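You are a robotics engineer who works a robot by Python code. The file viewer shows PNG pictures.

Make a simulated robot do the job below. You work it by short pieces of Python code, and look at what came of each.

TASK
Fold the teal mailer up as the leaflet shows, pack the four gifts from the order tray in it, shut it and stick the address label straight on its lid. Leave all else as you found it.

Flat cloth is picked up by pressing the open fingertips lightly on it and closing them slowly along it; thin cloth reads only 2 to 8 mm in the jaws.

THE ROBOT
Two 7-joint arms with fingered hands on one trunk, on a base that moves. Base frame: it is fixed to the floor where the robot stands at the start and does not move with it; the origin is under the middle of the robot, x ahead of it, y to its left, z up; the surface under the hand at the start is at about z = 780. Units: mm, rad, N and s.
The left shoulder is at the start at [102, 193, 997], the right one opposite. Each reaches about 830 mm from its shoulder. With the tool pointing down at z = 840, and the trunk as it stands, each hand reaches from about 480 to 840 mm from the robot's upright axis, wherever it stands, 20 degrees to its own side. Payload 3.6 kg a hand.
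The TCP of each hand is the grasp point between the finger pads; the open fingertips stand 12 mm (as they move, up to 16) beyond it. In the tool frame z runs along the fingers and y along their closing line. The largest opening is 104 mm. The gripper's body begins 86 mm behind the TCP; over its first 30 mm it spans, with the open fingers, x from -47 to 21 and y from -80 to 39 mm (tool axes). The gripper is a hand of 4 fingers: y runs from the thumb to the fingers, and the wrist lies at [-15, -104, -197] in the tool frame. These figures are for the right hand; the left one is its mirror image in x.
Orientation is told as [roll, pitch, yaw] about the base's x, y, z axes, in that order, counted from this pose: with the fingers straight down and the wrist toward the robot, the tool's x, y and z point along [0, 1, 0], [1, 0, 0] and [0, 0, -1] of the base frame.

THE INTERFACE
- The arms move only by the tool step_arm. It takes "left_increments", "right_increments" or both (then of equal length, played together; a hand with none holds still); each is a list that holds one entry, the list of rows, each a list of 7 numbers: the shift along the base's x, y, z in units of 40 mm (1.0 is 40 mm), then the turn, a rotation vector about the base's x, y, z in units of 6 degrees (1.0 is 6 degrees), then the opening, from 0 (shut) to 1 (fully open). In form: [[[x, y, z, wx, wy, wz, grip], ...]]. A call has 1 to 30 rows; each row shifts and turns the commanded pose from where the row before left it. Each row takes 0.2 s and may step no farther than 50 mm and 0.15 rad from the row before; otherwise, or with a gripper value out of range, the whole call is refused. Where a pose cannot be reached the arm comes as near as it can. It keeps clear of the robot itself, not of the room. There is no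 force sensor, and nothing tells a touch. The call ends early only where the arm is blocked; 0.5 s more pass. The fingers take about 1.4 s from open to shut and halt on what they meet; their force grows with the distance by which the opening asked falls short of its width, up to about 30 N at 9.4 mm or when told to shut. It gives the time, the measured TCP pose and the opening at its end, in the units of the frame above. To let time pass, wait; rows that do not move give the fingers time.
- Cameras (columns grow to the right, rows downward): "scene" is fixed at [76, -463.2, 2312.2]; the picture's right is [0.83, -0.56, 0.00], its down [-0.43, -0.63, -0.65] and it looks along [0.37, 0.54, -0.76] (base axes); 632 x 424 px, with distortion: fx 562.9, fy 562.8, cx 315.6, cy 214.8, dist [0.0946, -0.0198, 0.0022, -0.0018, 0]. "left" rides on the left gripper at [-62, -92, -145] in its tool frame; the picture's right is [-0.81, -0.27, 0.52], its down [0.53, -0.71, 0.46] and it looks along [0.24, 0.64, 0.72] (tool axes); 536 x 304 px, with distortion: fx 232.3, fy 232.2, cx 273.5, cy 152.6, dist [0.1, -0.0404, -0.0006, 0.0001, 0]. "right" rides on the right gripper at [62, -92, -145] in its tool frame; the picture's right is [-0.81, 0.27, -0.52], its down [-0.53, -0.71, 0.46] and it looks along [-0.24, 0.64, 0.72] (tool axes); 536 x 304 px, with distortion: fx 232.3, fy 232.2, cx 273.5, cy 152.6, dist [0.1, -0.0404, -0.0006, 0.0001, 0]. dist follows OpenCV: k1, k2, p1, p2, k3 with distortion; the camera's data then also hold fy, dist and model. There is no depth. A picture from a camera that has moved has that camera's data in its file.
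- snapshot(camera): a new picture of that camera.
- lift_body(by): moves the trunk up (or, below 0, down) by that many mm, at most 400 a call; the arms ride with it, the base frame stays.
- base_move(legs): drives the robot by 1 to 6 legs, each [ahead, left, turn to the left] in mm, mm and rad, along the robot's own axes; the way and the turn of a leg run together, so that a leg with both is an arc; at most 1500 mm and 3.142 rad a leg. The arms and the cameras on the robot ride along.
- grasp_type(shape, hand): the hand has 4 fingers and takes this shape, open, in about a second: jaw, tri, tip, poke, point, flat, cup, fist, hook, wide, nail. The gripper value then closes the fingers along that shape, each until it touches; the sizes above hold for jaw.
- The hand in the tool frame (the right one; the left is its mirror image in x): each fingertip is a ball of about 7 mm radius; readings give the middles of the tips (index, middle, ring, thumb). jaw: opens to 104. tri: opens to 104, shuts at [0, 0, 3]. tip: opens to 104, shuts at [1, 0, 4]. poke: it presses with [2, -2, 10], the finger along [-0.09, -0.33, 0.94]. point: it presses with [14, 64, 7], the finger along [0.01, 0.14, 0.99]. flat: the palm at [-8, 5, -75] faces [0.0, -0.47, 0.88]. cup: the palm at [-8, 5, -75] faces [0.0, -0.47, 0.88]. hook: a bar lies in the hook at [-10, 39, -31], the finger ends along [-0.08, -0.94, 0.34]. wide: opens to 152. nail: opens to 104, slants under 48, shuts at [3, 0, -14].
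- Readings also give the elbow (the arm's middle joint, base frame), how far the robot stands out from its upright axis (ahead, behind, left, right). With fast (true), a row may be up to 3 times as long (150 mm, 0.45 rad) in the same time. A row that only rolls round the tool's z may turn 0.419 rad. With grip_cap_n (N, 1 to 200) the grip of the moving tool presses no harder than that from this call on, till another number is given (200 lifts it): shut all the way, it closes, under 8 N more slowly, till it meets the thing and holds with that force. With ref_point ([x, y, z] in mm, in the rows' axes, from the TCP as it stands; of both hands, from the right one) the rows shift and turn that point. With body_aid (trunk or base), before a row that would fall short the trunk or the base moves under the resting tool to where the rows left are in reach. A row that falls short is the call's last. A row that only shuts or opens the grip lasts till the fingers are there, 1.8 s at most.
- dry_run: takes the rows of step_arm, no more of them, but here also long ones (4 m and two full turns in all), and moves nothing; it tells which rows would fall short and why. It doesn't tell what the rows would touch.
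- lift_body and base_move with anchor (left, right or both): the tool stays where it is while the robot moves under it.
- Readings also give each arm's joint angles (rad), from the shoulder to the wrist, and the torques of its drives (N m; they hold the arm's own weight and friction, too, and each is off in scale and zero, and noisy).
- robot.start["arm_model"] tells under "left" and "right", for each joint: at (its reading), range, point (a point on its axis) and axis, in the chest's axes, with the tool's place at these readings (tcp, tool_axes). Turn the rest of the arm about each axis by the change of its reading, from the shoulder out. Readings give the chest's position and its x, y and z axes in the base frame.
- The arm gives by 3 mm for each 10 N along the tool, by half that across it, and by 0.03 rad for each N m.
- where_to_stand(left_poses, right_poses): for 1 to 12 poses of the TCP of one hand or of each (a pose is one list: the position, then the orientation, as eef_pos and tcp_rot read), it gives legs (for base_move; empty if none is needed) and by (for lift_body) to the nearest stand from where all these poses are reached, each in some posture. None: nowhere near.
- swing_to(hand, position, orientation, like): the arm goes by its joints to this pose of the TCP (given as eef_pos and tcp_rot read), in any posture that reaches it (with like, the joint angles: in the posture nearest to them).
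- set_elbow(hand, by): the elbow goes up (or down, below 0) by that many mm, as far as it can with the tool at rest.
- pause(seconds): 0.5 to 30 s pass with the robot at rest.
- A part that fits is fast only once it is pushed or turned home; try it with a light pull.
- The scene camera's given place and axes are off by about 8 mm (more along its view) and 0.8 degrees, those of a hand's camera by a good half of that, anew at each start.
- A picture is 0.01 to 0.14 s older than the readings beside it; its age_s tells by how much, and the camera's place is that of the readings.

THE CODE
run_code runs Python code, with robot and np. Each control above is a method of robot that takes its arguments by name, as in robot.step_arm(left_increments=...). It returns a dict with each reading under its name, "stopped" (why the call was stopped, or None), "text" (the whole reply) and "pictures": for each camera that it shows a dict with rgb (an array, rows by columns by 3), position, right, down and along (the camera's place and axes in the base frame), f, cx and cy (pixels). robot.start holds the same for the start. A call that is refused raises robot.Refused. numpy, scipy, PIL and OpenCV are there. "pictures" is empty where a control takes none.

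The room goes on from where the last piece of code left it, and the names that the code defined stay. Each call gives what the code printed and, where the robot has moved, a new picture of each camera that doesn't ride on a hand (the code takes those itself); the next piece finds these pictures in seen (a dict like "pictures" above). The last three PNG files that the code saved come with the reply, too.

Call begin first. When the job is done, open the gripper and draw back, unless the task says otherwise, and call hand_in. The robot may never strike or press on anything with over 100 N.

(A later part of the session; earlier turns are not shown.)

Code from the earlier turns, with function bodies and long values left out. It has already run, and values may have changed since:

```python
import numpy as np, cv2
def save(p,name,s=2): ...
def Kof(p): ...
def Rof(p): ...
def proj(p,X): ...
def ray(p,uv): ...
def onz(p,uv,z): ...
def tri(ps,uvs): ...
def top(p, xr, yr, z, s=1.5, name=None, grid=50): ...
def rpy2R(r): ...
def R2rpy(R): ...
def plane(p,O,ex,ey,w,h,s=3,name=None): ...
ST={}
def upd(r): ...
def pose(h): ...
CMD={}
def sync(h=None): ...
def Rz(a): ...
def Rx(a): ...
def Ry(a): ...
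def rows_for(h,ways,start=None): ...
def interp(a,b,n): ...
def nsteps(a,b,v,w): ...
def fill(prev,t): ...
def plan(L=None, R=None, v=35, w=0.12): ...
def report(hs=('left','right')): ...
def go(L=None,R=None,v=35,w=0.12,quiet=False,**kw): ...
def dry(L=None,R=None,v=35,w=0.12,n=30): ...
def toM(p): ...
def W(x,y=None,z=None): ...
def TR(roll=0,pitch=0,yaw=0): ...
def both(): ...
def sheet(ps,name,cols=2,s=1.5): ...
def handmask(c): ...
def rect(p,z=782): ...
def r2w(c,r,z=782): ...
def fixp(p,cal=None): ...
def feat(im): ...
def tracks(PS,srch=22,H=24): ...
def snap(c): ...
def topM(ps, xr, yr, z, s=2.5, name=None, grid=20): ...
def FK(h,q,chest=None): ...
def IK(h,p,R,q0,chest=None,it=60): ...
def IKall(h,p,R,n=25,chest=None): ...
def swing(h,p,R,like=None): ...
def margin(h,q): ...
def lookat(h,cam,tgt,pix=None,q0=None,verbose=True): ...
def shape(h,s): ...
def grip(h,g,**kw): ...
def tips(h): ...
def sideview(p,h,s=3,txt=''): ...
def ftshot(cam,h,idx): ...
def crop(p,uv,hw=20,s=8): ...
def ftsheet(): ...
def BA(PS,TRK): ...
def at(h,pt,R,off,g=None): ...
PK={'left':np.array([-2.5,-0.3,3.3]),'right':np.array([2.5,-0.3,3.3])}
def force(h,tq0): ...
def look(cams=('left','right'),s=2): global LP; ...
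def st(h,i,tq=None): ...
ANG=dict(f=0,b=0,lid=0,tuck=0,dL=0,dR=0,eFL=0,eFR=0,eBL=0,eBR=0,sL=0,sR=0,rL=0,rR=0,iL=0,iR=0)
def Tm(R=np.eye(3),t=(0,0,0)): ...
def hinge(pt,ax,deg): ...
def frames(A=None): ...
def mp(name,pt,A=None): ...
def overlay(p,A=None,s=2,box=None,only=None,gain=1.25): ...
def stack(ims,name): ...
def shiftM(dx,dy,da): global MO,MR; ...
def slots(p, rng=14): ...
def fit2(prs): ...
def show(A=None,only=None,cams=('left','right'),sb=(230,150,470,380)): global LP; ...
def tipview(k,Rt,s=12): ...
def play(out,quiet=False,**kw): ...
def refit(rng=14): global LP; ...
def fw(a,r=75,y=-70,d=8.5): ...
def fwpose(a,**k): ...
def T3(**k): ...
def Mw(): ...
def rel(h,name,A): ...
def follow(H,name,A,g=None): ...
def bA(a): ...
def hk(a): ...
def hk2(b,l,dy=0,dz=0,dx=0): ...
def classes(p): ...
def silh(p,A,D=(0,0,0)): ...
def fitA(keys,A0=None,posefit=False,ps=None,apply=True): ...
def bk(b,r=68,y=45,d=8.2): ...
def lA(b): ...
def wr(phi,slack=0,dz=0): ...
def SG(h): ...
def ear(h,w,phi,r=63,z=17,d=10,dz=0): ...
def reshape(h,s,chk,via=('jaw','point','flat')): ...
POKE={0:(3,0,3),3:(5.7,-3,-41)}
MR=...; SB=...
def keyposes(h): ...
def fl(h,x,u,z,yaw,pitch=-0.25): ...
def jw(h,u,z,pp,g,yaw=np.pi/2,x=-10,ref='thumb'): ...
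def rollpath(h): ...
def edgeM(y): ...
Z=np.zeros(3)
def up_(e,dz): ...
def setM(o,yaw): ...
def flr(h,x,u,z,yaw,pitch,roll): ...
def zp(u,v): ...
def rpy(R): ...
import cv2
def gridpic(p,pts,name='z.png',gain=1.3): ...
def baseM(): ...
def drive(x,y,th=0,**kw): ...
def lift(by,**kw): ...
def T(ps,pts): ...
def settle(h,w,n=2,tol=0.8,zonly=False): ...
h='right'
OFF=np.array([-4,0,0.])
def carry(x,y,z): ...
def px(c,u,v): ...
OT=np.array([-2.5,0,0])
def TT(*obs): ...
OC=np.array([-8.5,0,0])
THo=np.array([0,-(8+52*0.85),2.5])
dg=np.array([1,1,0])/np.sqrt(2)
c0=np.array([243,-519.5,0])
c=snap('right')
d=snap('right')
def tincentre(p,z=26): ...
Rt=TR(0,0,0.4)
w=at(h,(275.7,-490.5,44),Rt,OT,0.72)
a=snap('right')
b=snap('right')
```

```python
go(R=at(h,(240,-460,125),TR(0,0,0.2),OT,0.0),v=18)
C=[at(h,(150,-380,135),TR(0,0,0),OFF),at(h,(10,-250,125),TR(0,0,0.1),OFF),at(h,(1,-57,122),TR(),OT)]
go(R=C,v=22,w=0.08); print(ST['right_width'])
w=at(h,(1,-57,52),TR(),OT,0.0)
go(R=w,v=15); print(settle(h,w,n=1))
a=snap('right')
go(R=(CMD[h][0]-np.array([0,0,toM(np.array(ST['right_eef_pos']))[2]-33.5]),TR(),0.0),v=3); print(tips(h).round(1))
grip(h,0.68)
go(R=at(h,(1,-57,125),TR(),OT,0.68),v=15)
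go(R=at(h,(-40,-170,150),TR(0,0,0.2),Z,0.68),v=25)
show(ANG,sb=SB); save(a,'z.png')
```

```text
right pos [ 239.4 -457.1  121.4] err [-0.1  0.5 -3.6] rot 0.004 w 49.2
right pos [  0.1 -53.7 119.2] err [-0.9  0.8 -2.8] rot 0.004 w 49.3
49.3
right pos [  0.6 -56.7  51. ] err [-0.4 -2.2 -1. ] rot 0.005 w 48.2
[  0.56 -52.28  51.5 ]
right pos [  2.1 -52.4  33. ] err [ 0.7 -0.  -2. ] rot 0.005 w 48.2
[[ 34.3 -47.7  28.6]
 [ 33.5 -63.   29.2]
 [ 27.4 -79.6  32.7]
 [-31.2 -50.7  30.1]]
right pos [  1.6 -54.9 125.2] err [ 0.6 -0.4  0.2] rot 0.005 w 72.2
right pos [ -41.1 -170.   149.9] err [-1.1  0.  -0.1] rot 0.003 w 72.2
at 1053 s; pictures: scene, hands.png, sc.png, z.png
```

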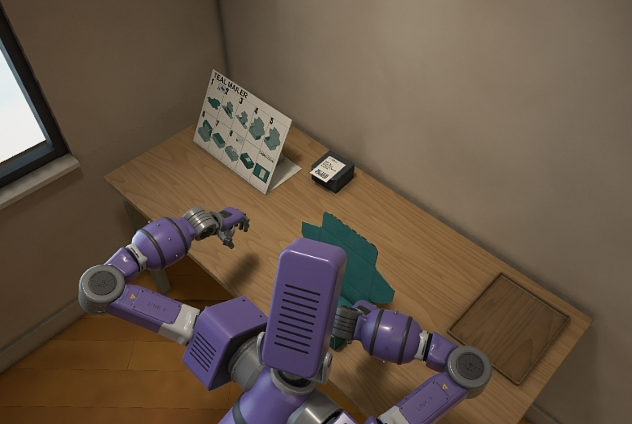

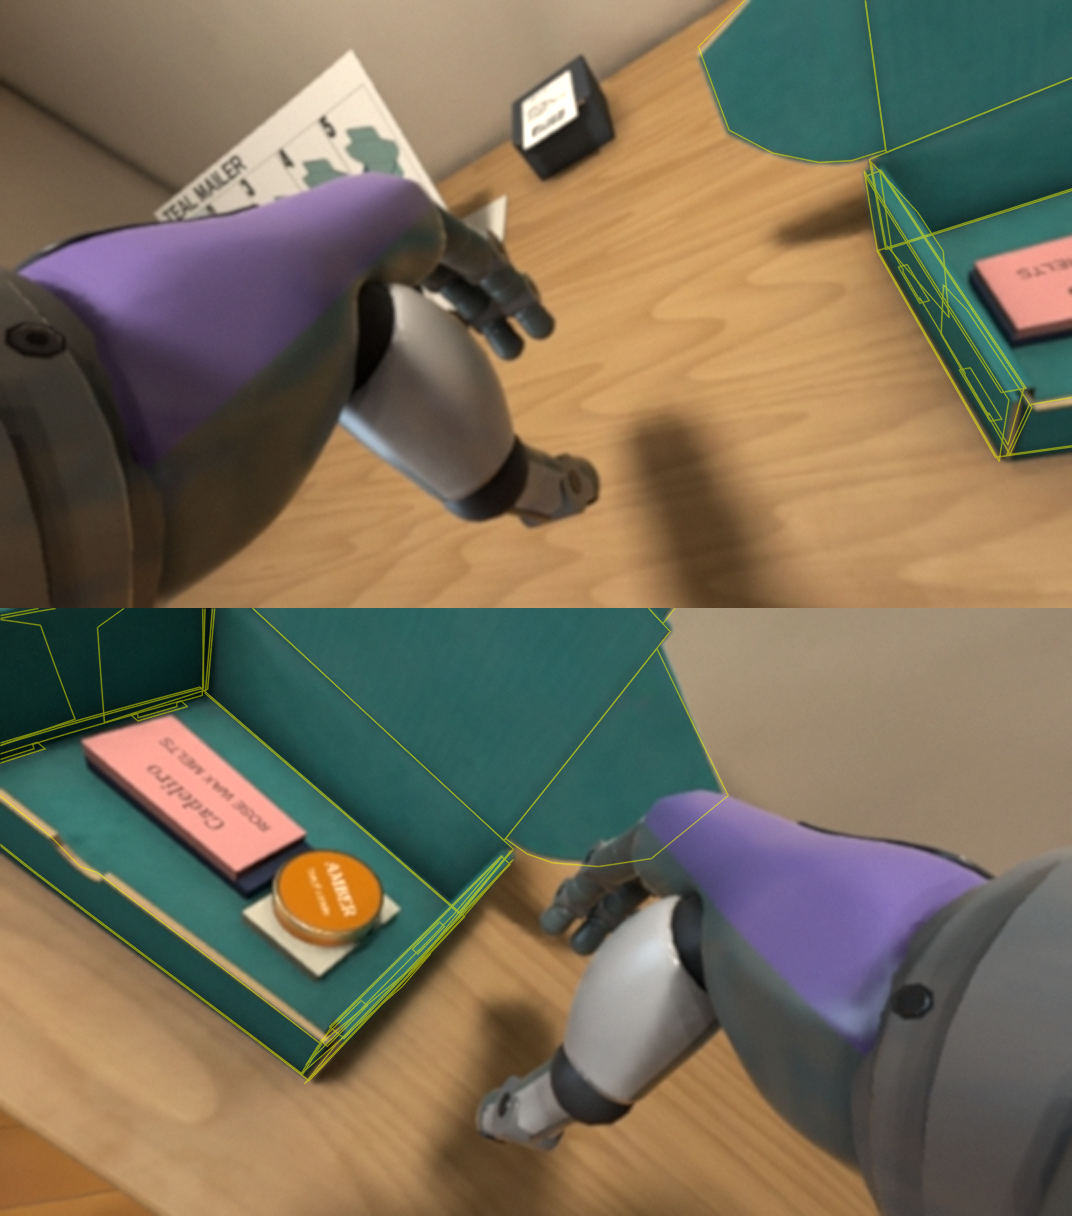

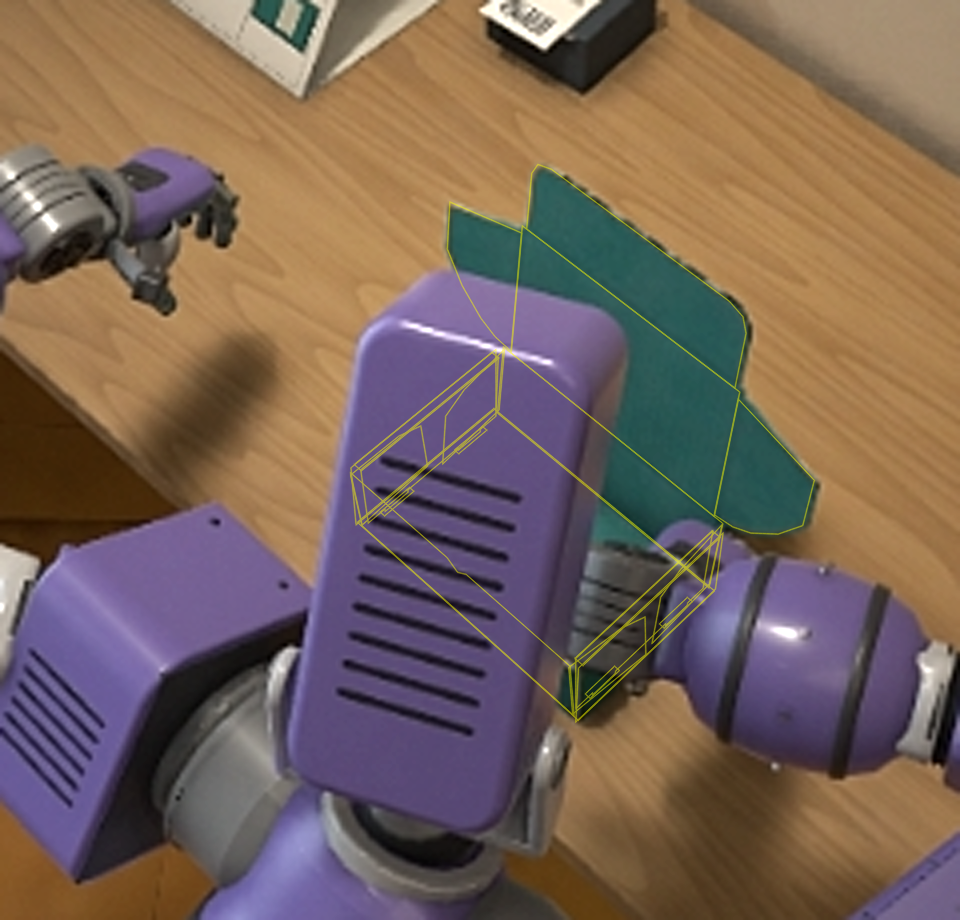

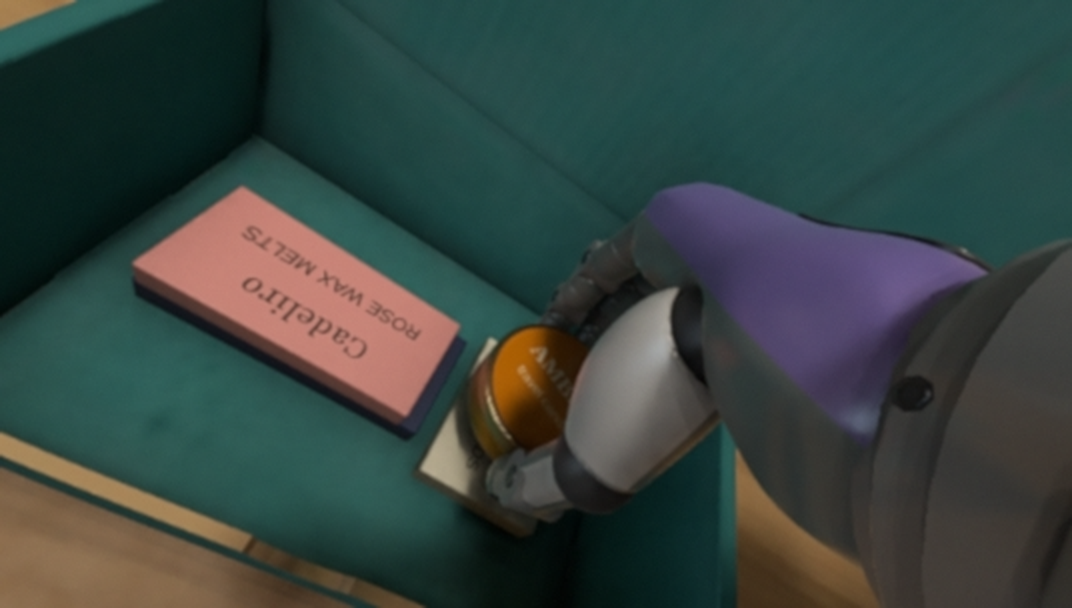

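```python
go(R=at('right',(-20,-520,200),TR(0,-0.1,0.5),Z,0.68),v=30,grip_cap_n=200)
drive(-480,0)
report(); print(ST['left_joint angles'],ST['right_joint angles'])
cands=[k for k,v in globals().items() if isinstance(v,dict) and 'dL' in v and k!='ANG']
print(cands)
for k in cands:
    v=globals()[k]['dL']
    if not np.isscalar(v): print(k,v, globals()[k].get('tuck'), globals()[k].get('lid'))
show(ANG,sb=SB)
```

```text
!! ['right hand out of reach, approached as far as the arm can: row 4 (row 4: joint 4 at its end (1 is at the shoulder); short by 30.0 mm and 0.035 rad)']
right pos [ -33.8 -257.   161.8] err [-13.8 263.  -38.2] rot 0.234 w 72.2
drive None (array([-483.2 ,    3.11]), np.float64(0.006049926049466137)) [468.0, 280.0, 541.0, 431.0]
left pos [-145.   490.1  210. ] err [0. 0. 0.] rot 0.000 w 51.3
right pos [-84.9 -35.5 162.7] err [0. 0. 0.] rot 0.000 w 72.2
[1.587, 2.321, -1.028, 2.246, 1.623, -0.719, 0.45] [2.274, 0.691, -1.491, 2.512, 1.093, -1.569, 1.548]
['POLY']
POLY [[(163, 106.5), (166, 124), (175, 140), (197, 162), (226, 179.5), (280, 179.5), (302, 106.5)]] [[(310, -102), (370, -102), (383, -97), (388, -84), (388, 84), (383, 97), (370, 102), (310, 102)]] [[(161, -106.5), (310, -106.5), (310, 106.5), (161, 106.5)]]
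at 1057 s; pictures: scene, hands.png, sc.png
```

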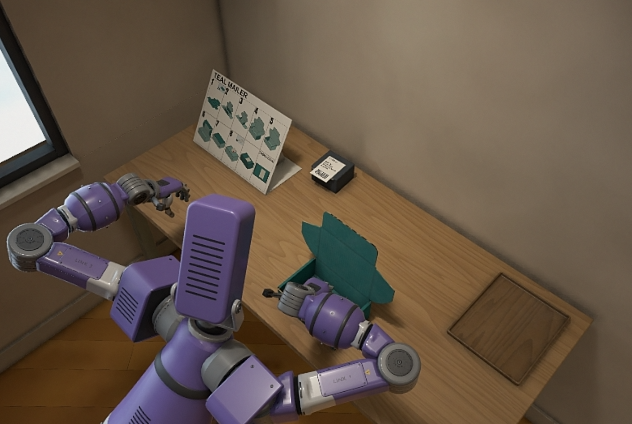

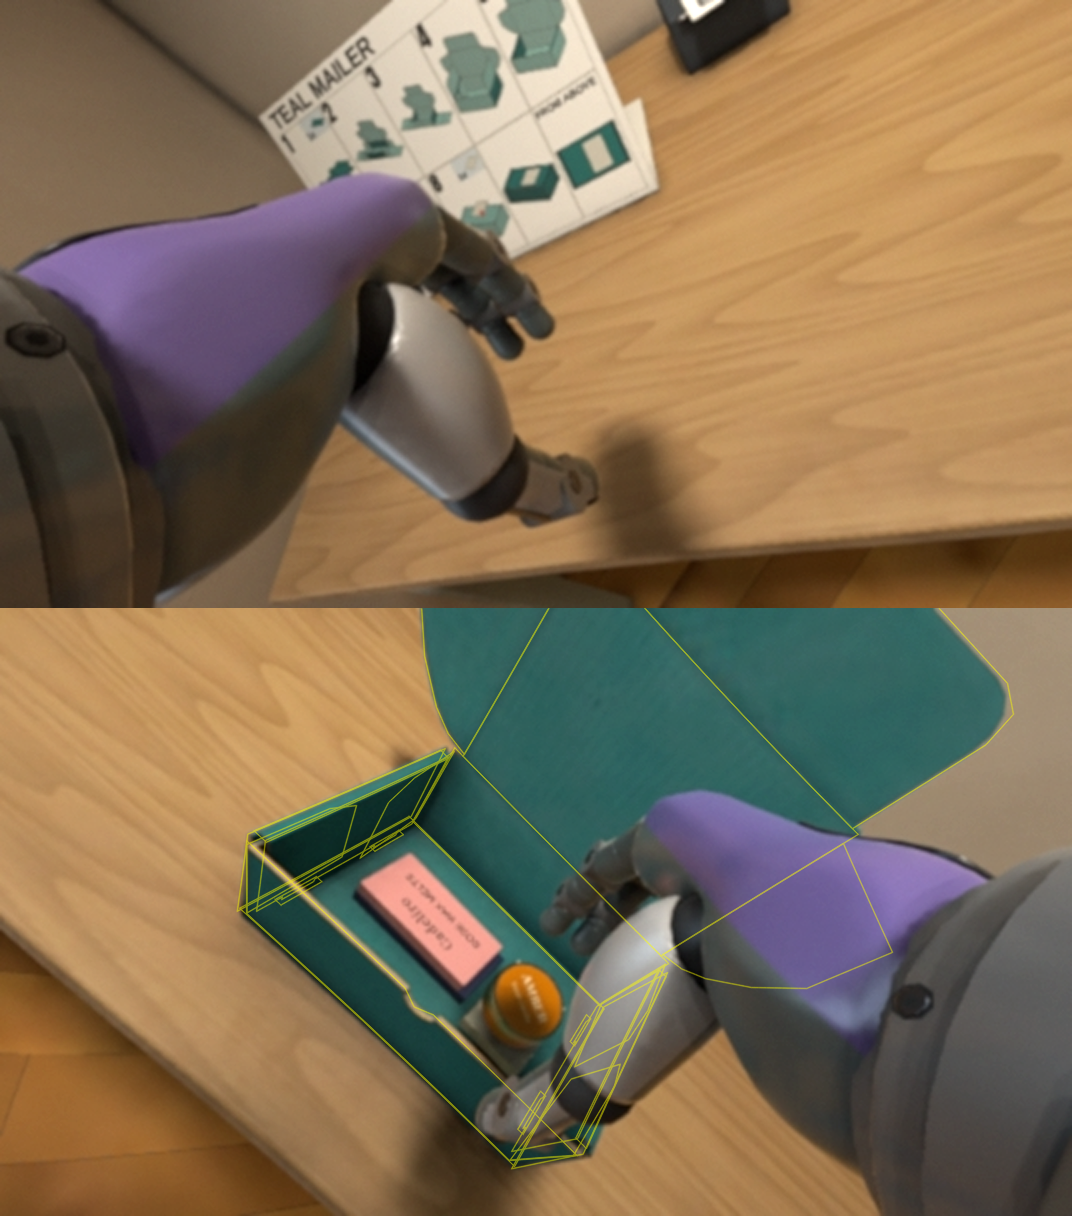

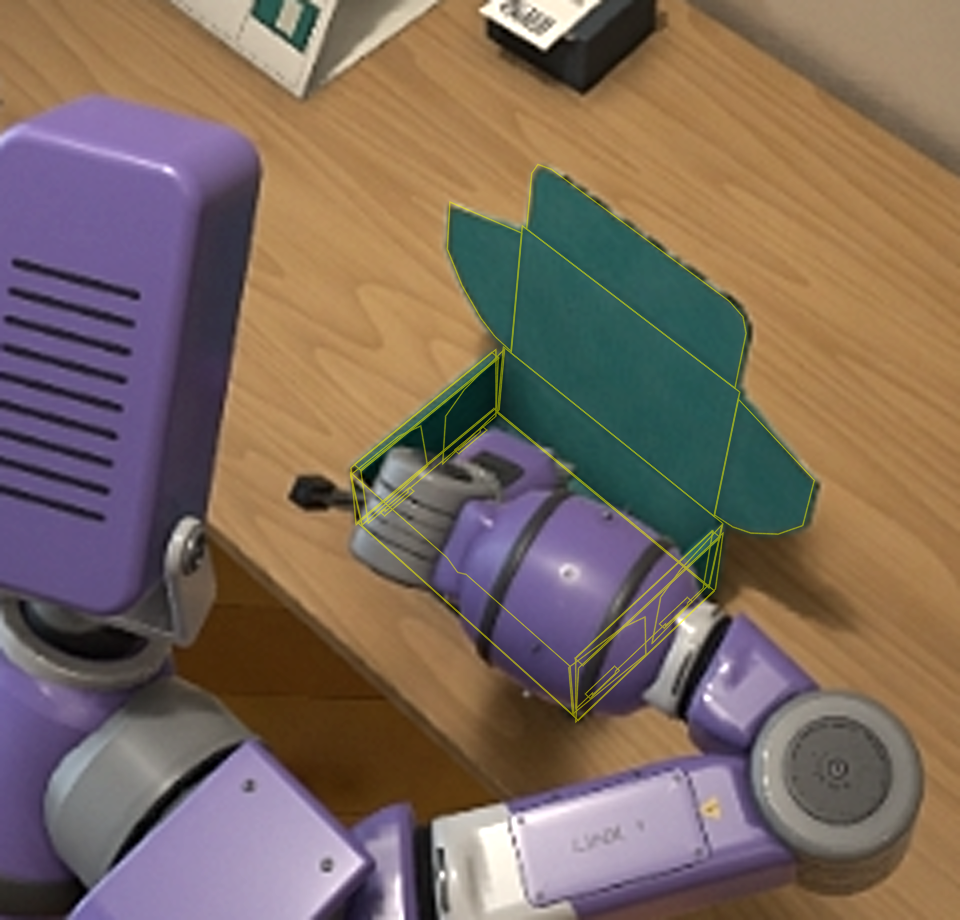

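```python
def G2(L=None,R=None,**kw):
    if not dry(L=L,R=R,v=48,w=0.14): raise RuntimeError('not in reach')
    return go(L=L,R=R,**kw)
G2(R=[at('right',(-20,-120,175),TR(0,0,0.3),Z,0.68),at('right',(20,-340,200),TR(0,-0.3,1.0),Z,0.68)],v=30)
print(ST['right_joint angles'])
G2(L=[at('left',(-40,400,190),TR(0,-0.05,0.0),Z,0.7),at('left',(-10,230,150),TR(0,0,-0.1),Z,0.7),at('left',(-3,45,135),TR(),Z,0.7)],v=30)
print(ST['left_joint angles'],toM(np.array(ST['left_elbow'])))
G2(L=at('left',(-1,45,30),TR(),Z,0.7),v=18)
go(L=at('left',(-1,45,8),TR(),Z,0.7),v=5); print(tips('left').round(1))
reshape('right','poke',POKE)
show(ANG,sb=SB)
```

```text
DRY(9 rows): every row is in reach
right pos [  20.  -339.6  199.5] err [ 0.   0.4 -0.5] rot 0.008 w 72.2
[2.026, 1.475, -1.309, 1.632, 2.321, -1.107, -0.979]
DRY(11 rows): every row is in reach
left pos [ -4.9  45.1 135.5] err [-1.9  0.1  0.5] rot 0.005 w 73.0
[1.909, 0.555, -1.239, 2.215, 0.859, -1.827, 1.431] [-124.89  338.22  255.6 ]
DRY(3 rows): every row is in reach
left pos [-2.6 45.6 30.2] err [-1.6  0.6  0.2] rot 0.007 w 73.0
left pos [-3.  45.6 12.4] err [-2.   0.6  4.4] rot 0.007 w 72.3
[[ 39.8  39.5   8.2]
 [ 40.6  56.8   9. ]
 [ 41.6  73.8  12.7]
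 [-48.   45.6   9.4]]
poke ok None
at 1069 s; pictures: scene, hands.png, sc.png
```

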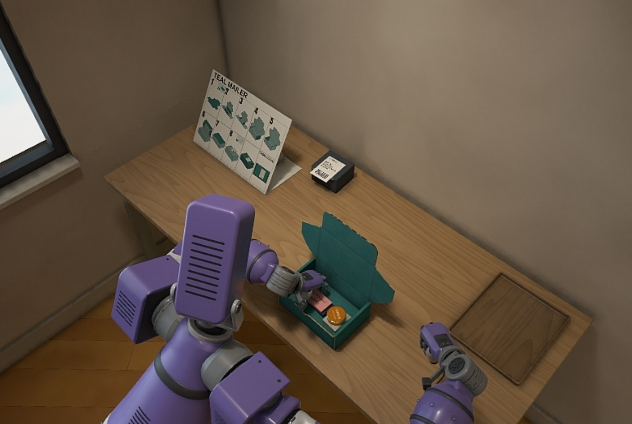

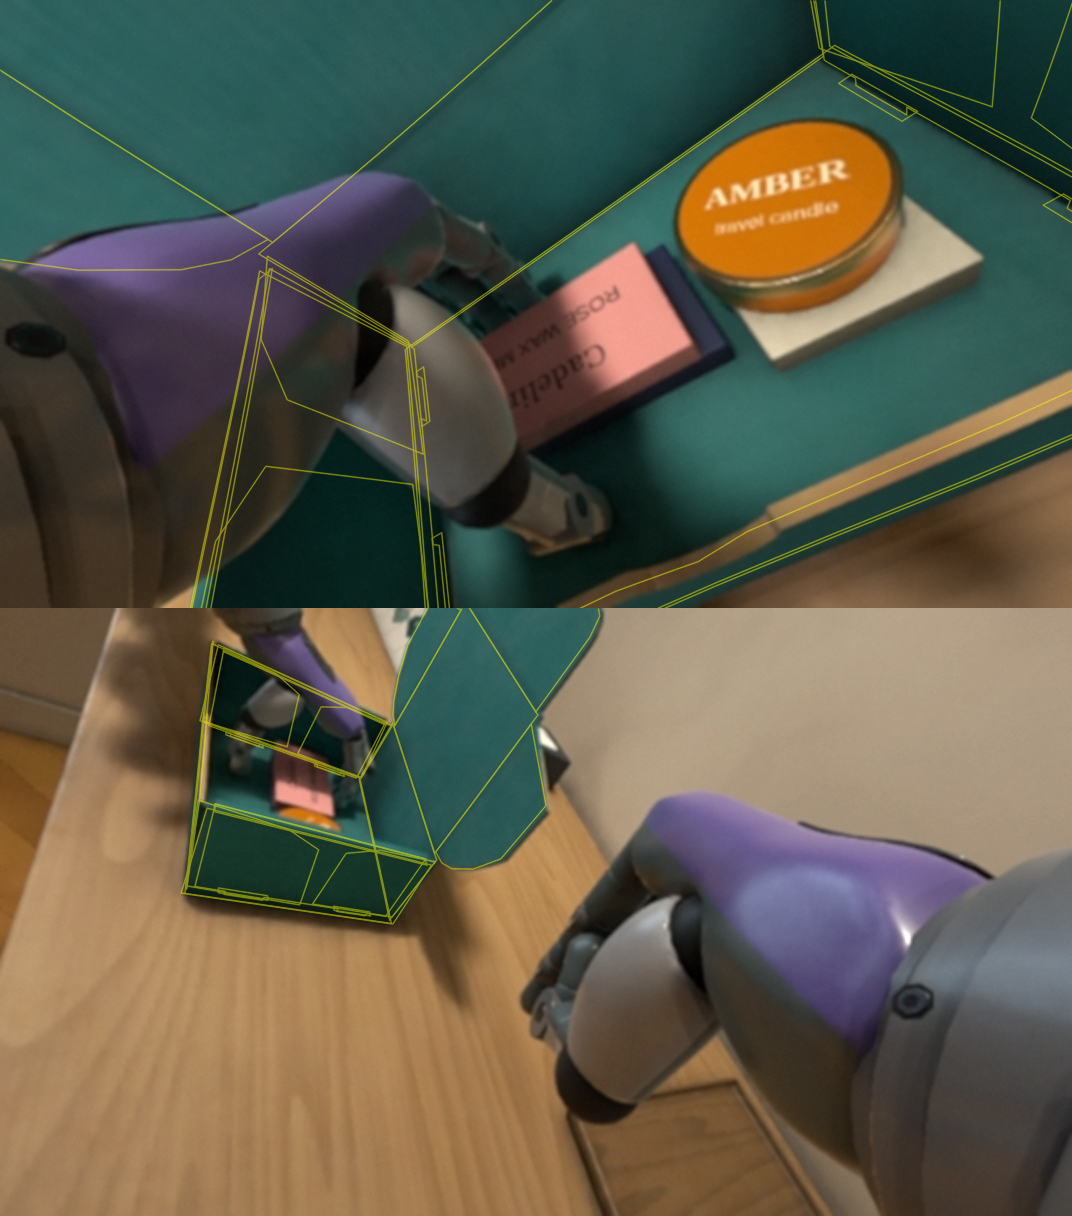

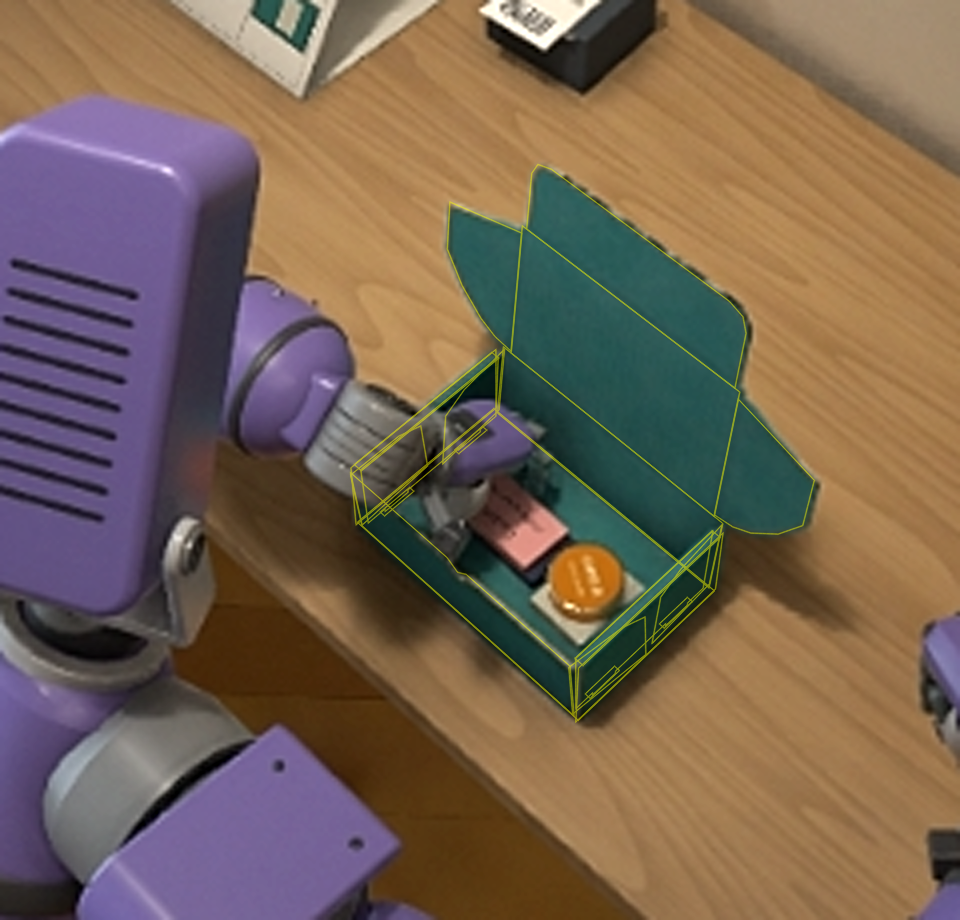

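```python
def pk(h,x,ya,z,yaw,pitch=-0.85):
    s=1 if h=='left' else -1
    return at(h,(x,s*ya,z),TR(0,pitch,-s*yaw),PK[h],1.0)
h='right'
DP=[pk(h,112,235,160,1.55),pk(h,110,163,157,1.55),pk(h,70,163,157,1.5),pk(h,48,158,157,1.45),pk(h,28,143,157,1.4),pk(h,20,120,157,1.3),pk(h,24,90,157,1.25),pk(h,35,76,157,1.2)]
ok=dry(R=DP,v=45,w=0.14)
if not ok:
    wp=pk(h,40,330,200,1.2,-0.6)
    swing(h,wp[0],wp[1],like=[1.3,1.0,-1.0,1.3,-0.5,1.3,1.3])
    ok=dry(R=DP,v=45,w=0.14)
if ok:
    go(R=DP[:2],v=22); print(tips(h)[0].round(1))
    go(R=DP[2:4],v=6); print(tips(h)[0].round(1))
    A_=dict(ANG); A_.update(dR=30,b=90,lid=10)
    show(A_,sb=SB); r=fitA(['dR','b','lid'],A_,apply=False); A_.update(r); show(A_,sb=SB)
```

```text
DRY(14 rows): every row is in reach
right pos [ 111.9 -165.5  156.2] err [-0.5 -0.2 -3.2] rot 0.007 w 0.2
[ 108.5 -163.4  154.5]
right pos [  50.6 -160.9  156.1] err [ 0.4 -0.3 -3.3] rot 0.003 w 0.2
[  48.5 -159.4  153.8]
fitA {'dR': 25.1, 'b': 89.2, 'lid': 11.8} []
at 1075 s; pictures: scene, hands.png, sc.png
```

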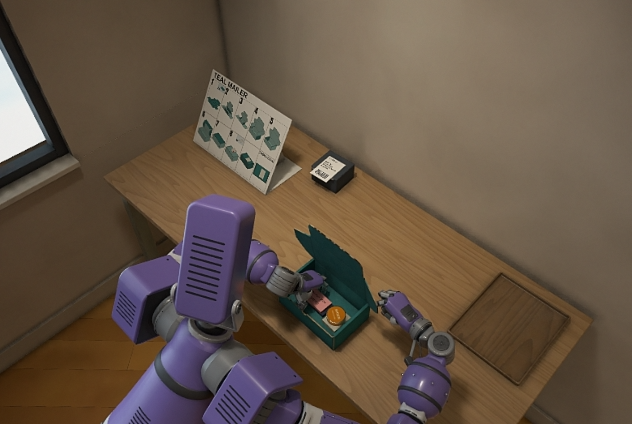

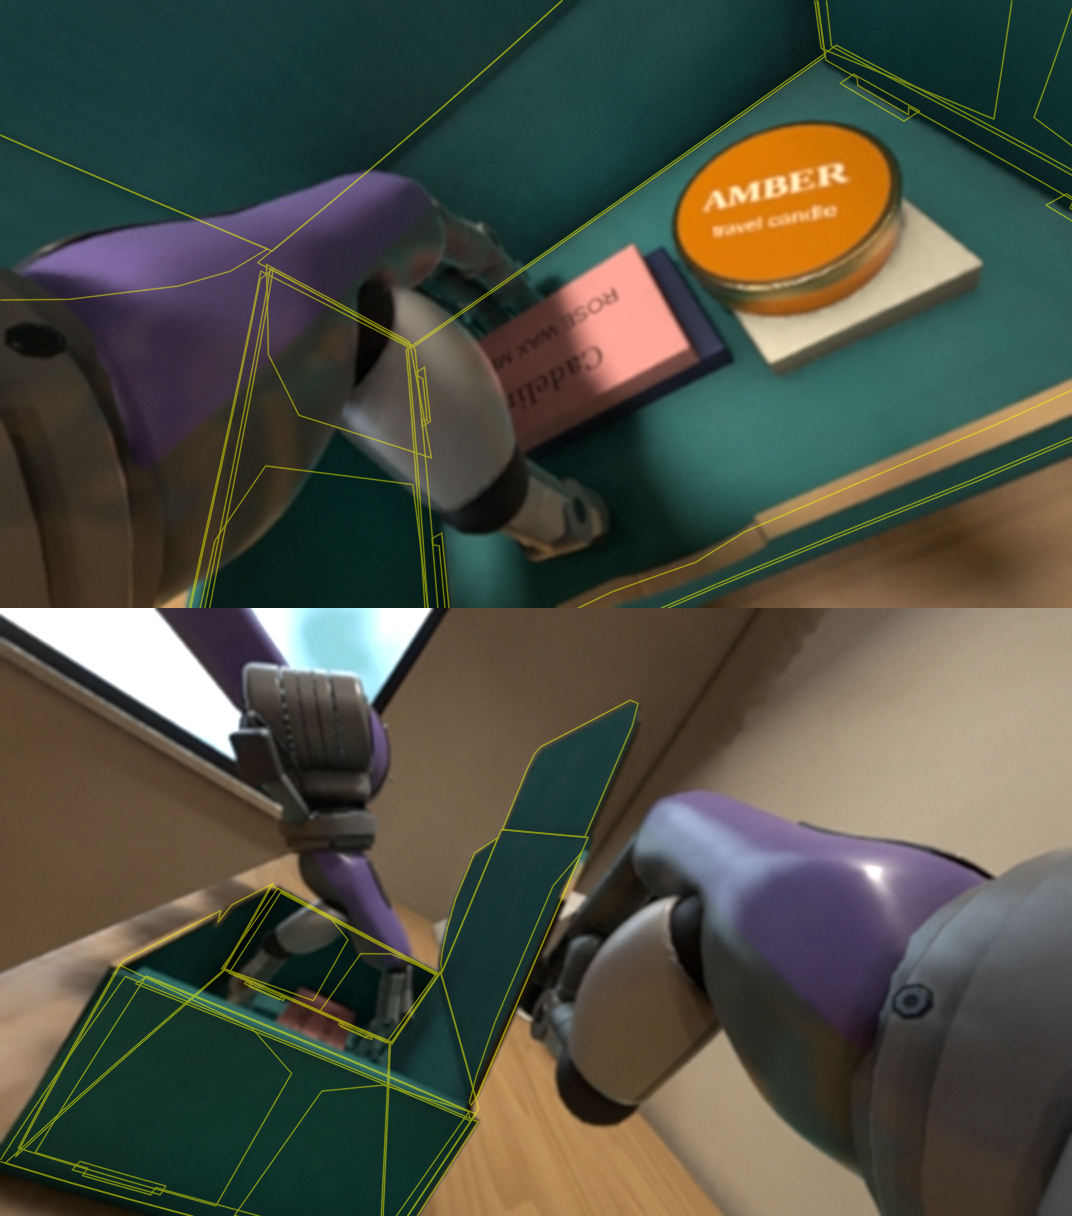

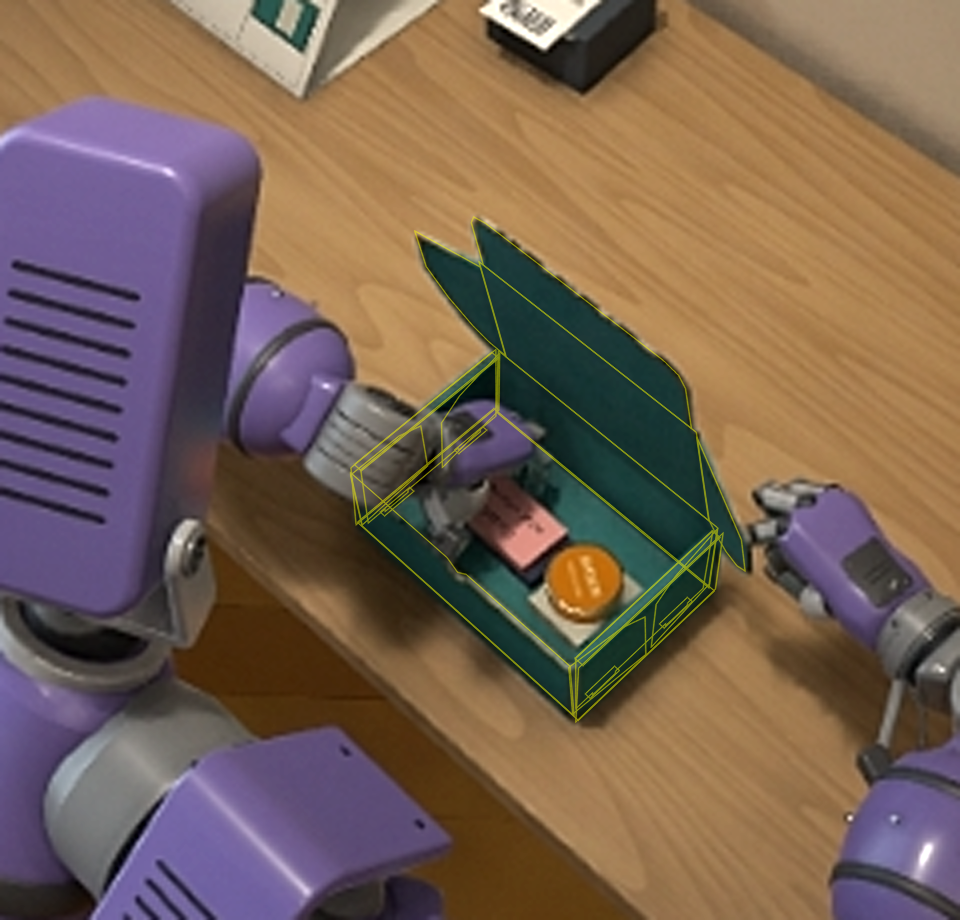

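```python
def flap_pt(h,A,s_=74,d_=58,off=8.5):
    k='dL' if h=='left' else 'dR'; sg=1 if h=='left' else -1
    f_=lambda s1,d1: np.array(mp(k,(161+s1,sg*(106.5+d1)),A))
    P0=f_(s_,d_); es=f_(s_+1,d_)-P0; ed=f_(s_,d_+1)-P0
    n_=np.cross(es,ed)*(-sg)
    return P0+off*n_,P0,es,ed,n_
def onflap(h,A):
    _,P0,es,ed,n_=flap_pt(h,A); t=tips(h)[0]-P0
    return np.round([74+t@es,58+t@ed,t@n_],1)
print(flap_pt(h,A_)[0].round(1),onflap(h,A_))
def fstep(h,th,tot,yaw,d_=58):
    A=dict(ANG); A['dL' if h=='left' else 'dR']=th; A['b']=min(89.5,max(84,tot)); A['lid']=tot-A['b']
    X=flap_pt(h,A,74,d_)[0]
    return pk(h,X[0],abs(X[1]),X[2]+3,yaw),A,X
for th,tot,yaw in [(45,102,1.42),(65,98,1.35),(85,92,1.3)]:
    w,A_,X=fstep(h,th,tot,yaw); print(X.round(1))
    go(R=w,v=6,quiet=True)
    show(A_,sb=SB); r=fitA(['dR','b','lid'],A_,apply=False); A_.update(r); print(onflap(h,A_))
    if onflap(h,A_)[1]>69: break
show(A_,sb=SB)
```

```text
[  45.8 -162.3  155.8] [71.6 54.4  9.3]
[  26.6 -153.   151.5]
fitA {'dR': 48.4, 'b': 89.7, 'lid': 13.7} []
[76.3 56.1 15. ]
[  17.7 -138.1  152.9]
fitA {'dR': 66.6, 'b': 88.0, 'lid': 11.6} []
[77.4 55.   9.2]
[  17.1 -119.3  158.5]
fitA {'dR': 86.9, 'b': 87.3, 'lid': 10.0} []
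[80.5 53.6 12.2]
at 1079 s; pictures: scene, hands.png, sc.png
```

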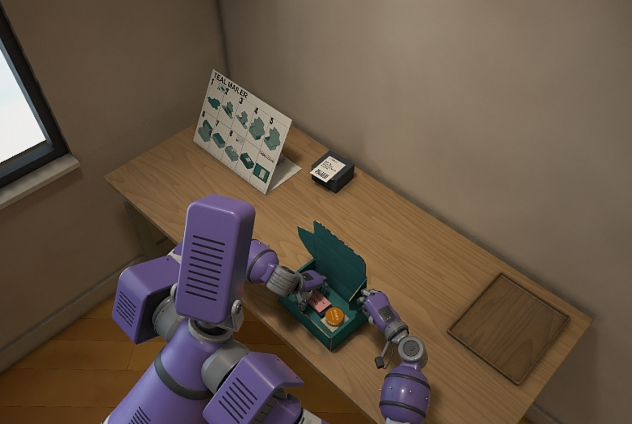

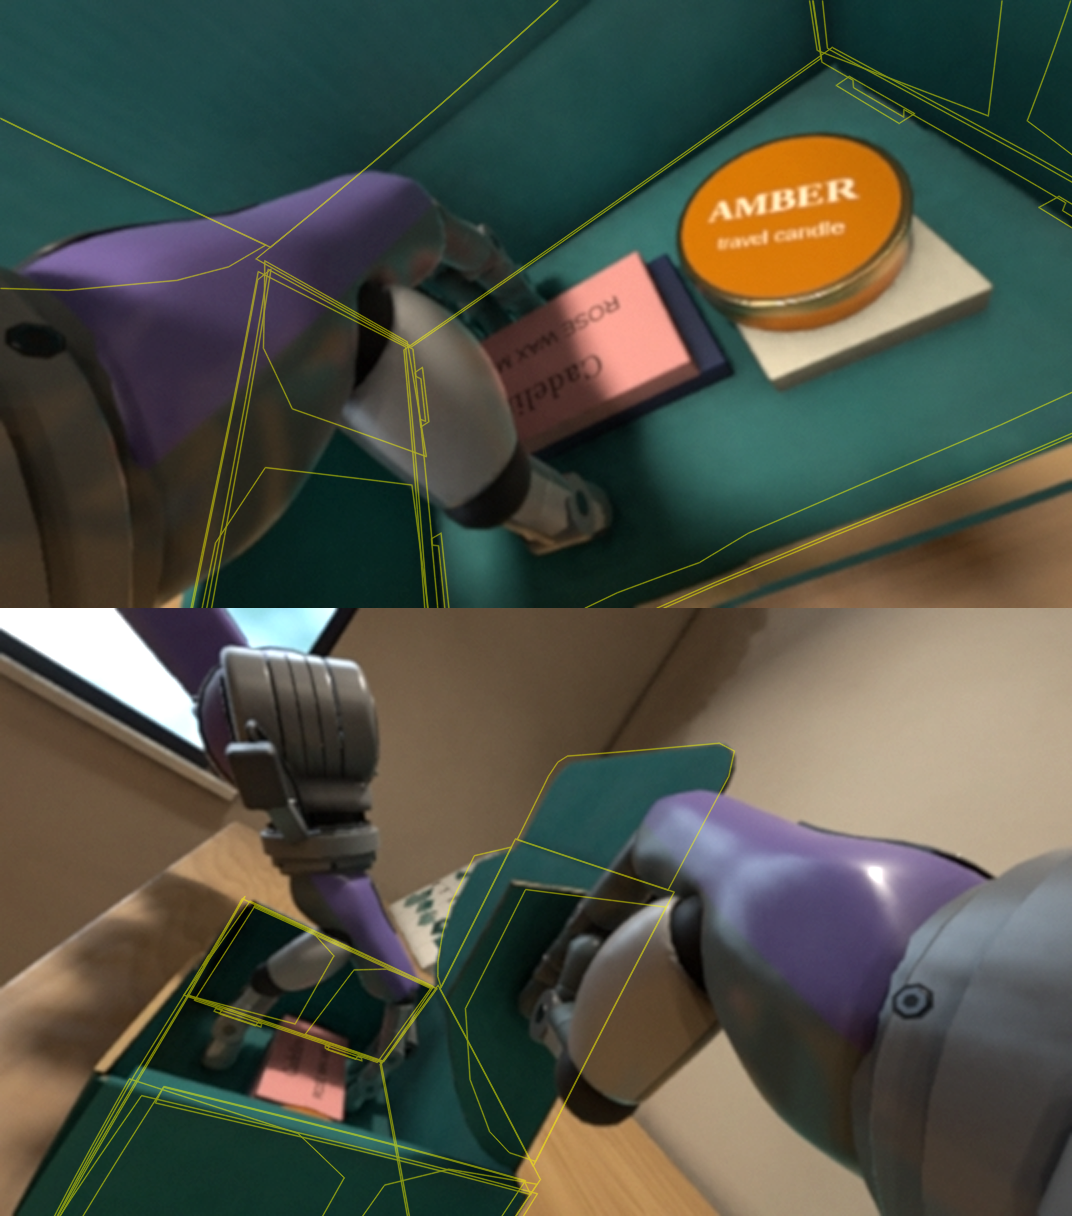

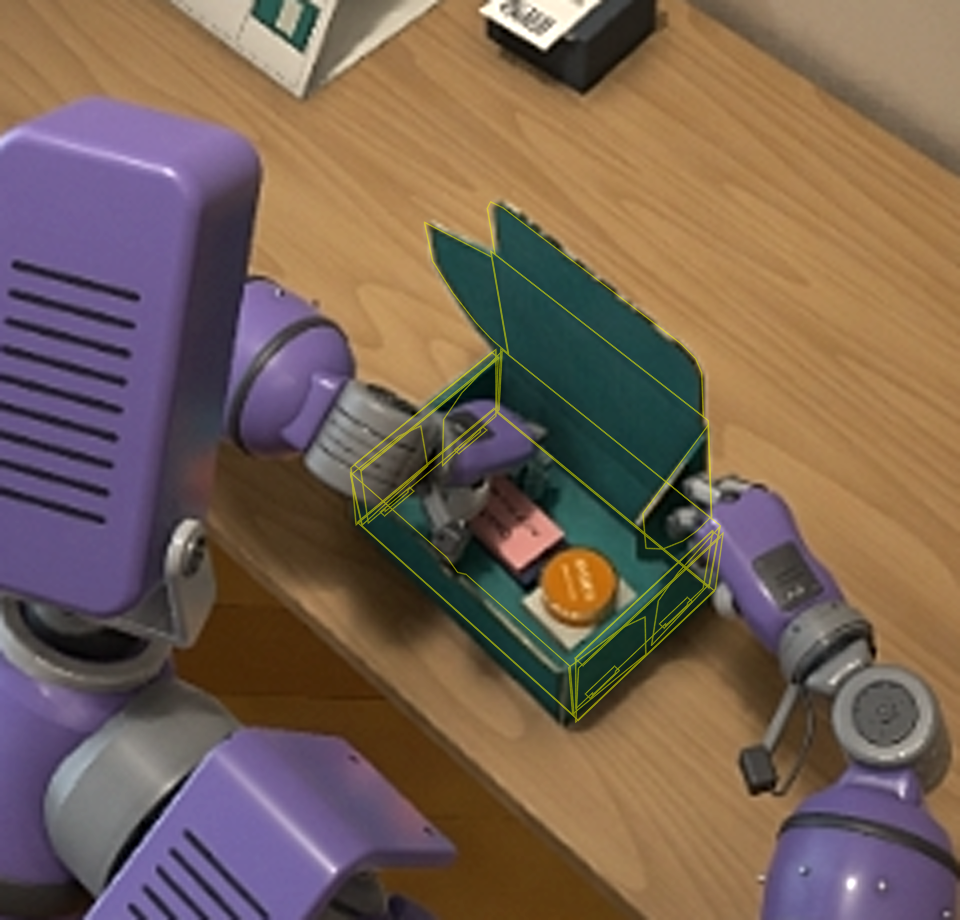

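```python
shiftM(-2,0,-0.04)
r=fitA(['dR','b','lid'],A_,posefit=True,apply=True); A_.update(r); print(onflap(h,A_))
for th,tot,yaw in [(100,93,1.28),(112,90,1.25),(123,88,1.22)]:
    w,A_,X=fstep(h,th,tot,yaw,57); print(X.round(1))
    go(R=w,v=5,quiet=True)
    show(A_,sb=SB); r=fitA(['dR','b','lid'],A_,posefit=True,apply=True); A_.update(r); print(onflap(h,A_))
    if onflap(h,A_)[1]>68: break
show(A_,sb=SB)
```

```text
M: [610.56 286.32 781.  ] 0.1529500739505339
fitA {'dR': 87.8, 'b': 89.0, 'lid': 8.4} [ 3.5   1.37 -0.01]
M: [613.82 288.2  781.  ] 0.14641660735409504
[79.6 46.7 13.6]
[  15.5 -104.3  157.4]
fitA {'dR': 102.1, 'b': 92.8, 'lid': 2.9} [0.08 0.85 0.01]
M: [613.78 289.06 781.  ] 0.1586433211172546
[76.5 49.6 15.2]
[ 21.  -92.4 160.5]
fitA {'dR': 112.7, 'b': 92.2, 'lid': -0.3} [ 0.07 -2.47  0.01]
M: [614.24 286.63 781.  ] 0.17099121770420006
[77.9 50.9  6. ]
[ 29.5 -82.  162.2]
fitA {'dR': 124.3, 'b': 88.2, 'lid': 0.5} [ 0.41  2.15 -0.  ]
M: [614.27 288.82 781.  ] 0.16763256828255677
[77.7 54.4 10.7]
at 1082 s; pictures: scene, hands.png, sc.png
```

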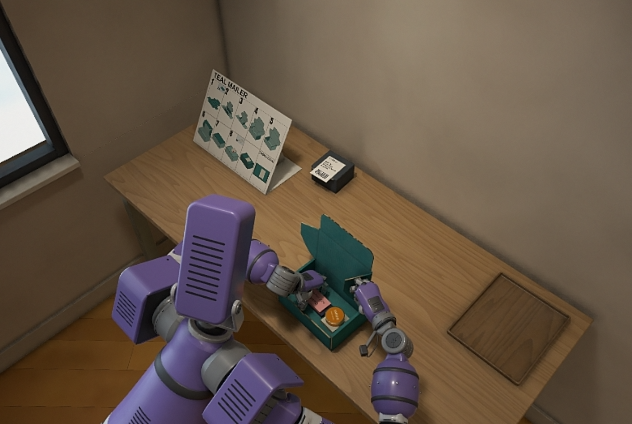

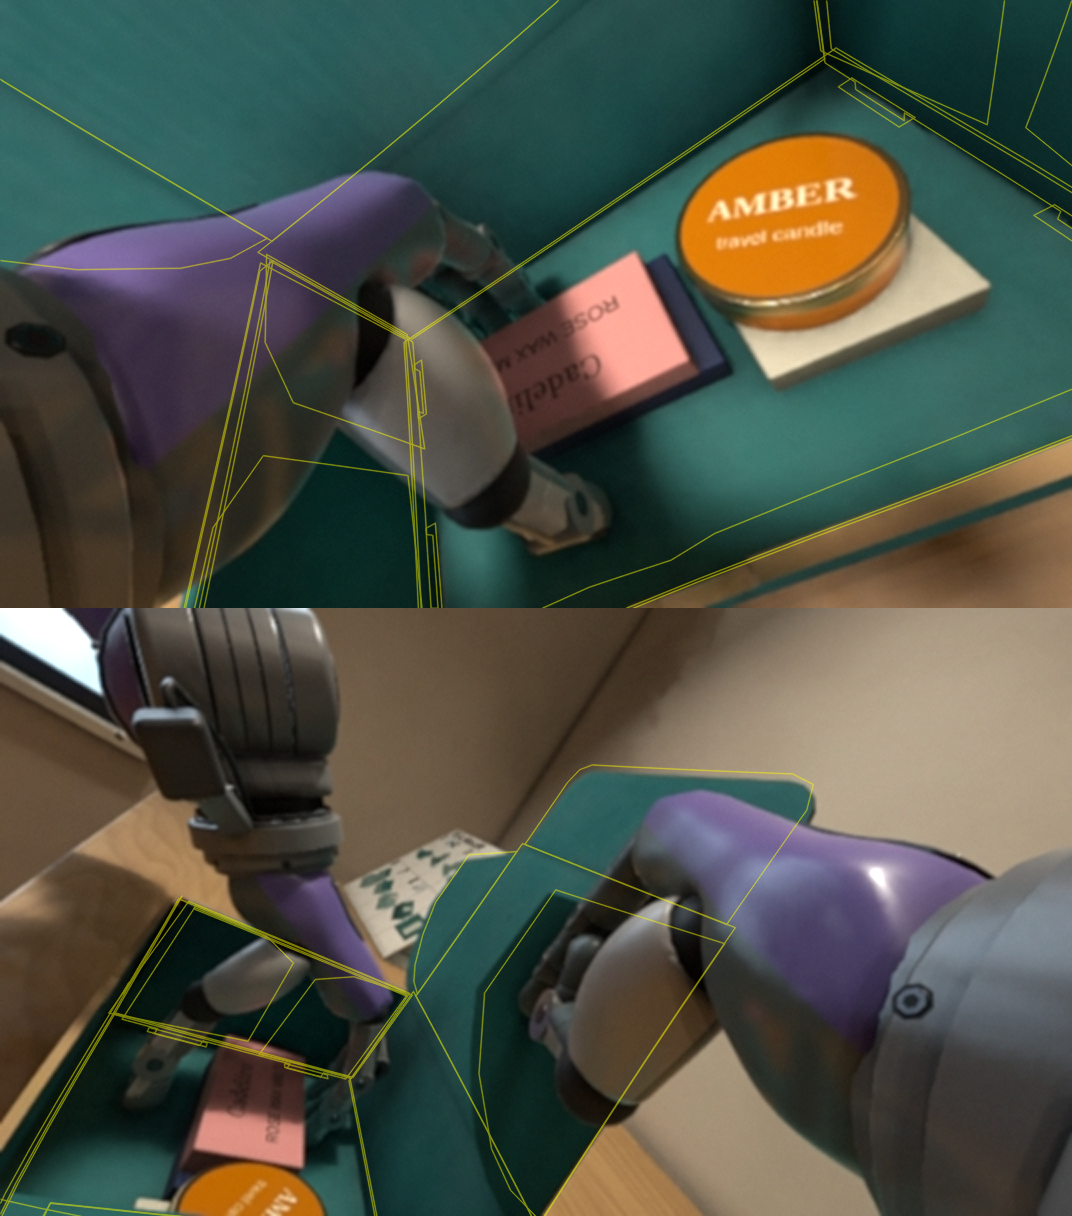

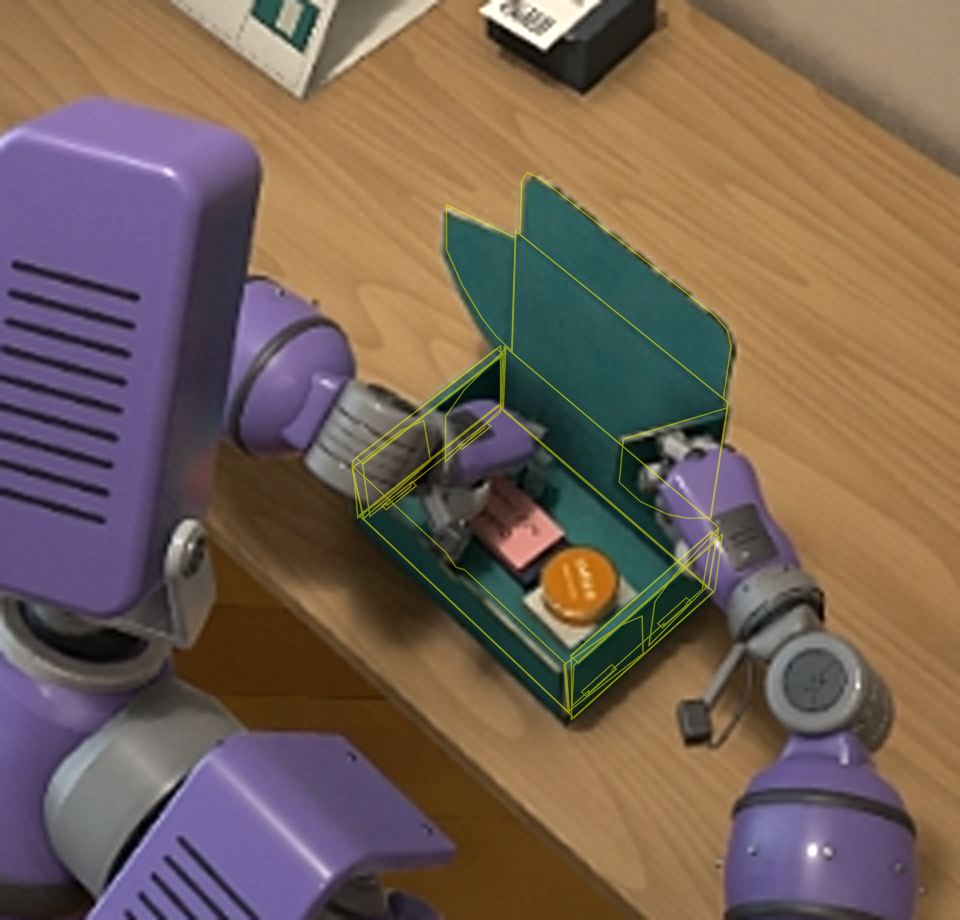

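```python
go(R=[fstep(h,105,89,1.25,57)[0],fstep(h,80,89,1.25,57)[0]],v=8,quiet=True)
G2(R=at(h,(-10,-270,190),TR(0,-0.4,0.9),Z,1.0),v=22)
A_.update(dR=90,b=88,lid=0)
show(A_,sb=SB); r=fitA(['dR','b','lid','f'],A_,posefit=True,apply=True); A_.update(r); ANG.update(A_)
show(ANG,sb=SB)
```

```text
DRY(5 rows): every row is in reach
right pos [ -11.3 -269.3  187.1] err [-1.3  0.7 -2.9] rot 0.004 w 0.2
fitA {'dR': 91.1, 'b': 90.6, 'lid': 0.5, 'f': 87.4} [ 0.21 -1.33  0.01]
M: [614.7  287.55 781.  ] 0.1780151199404646
at 1086 s; pictures: scene, hands.png, sc.png
```

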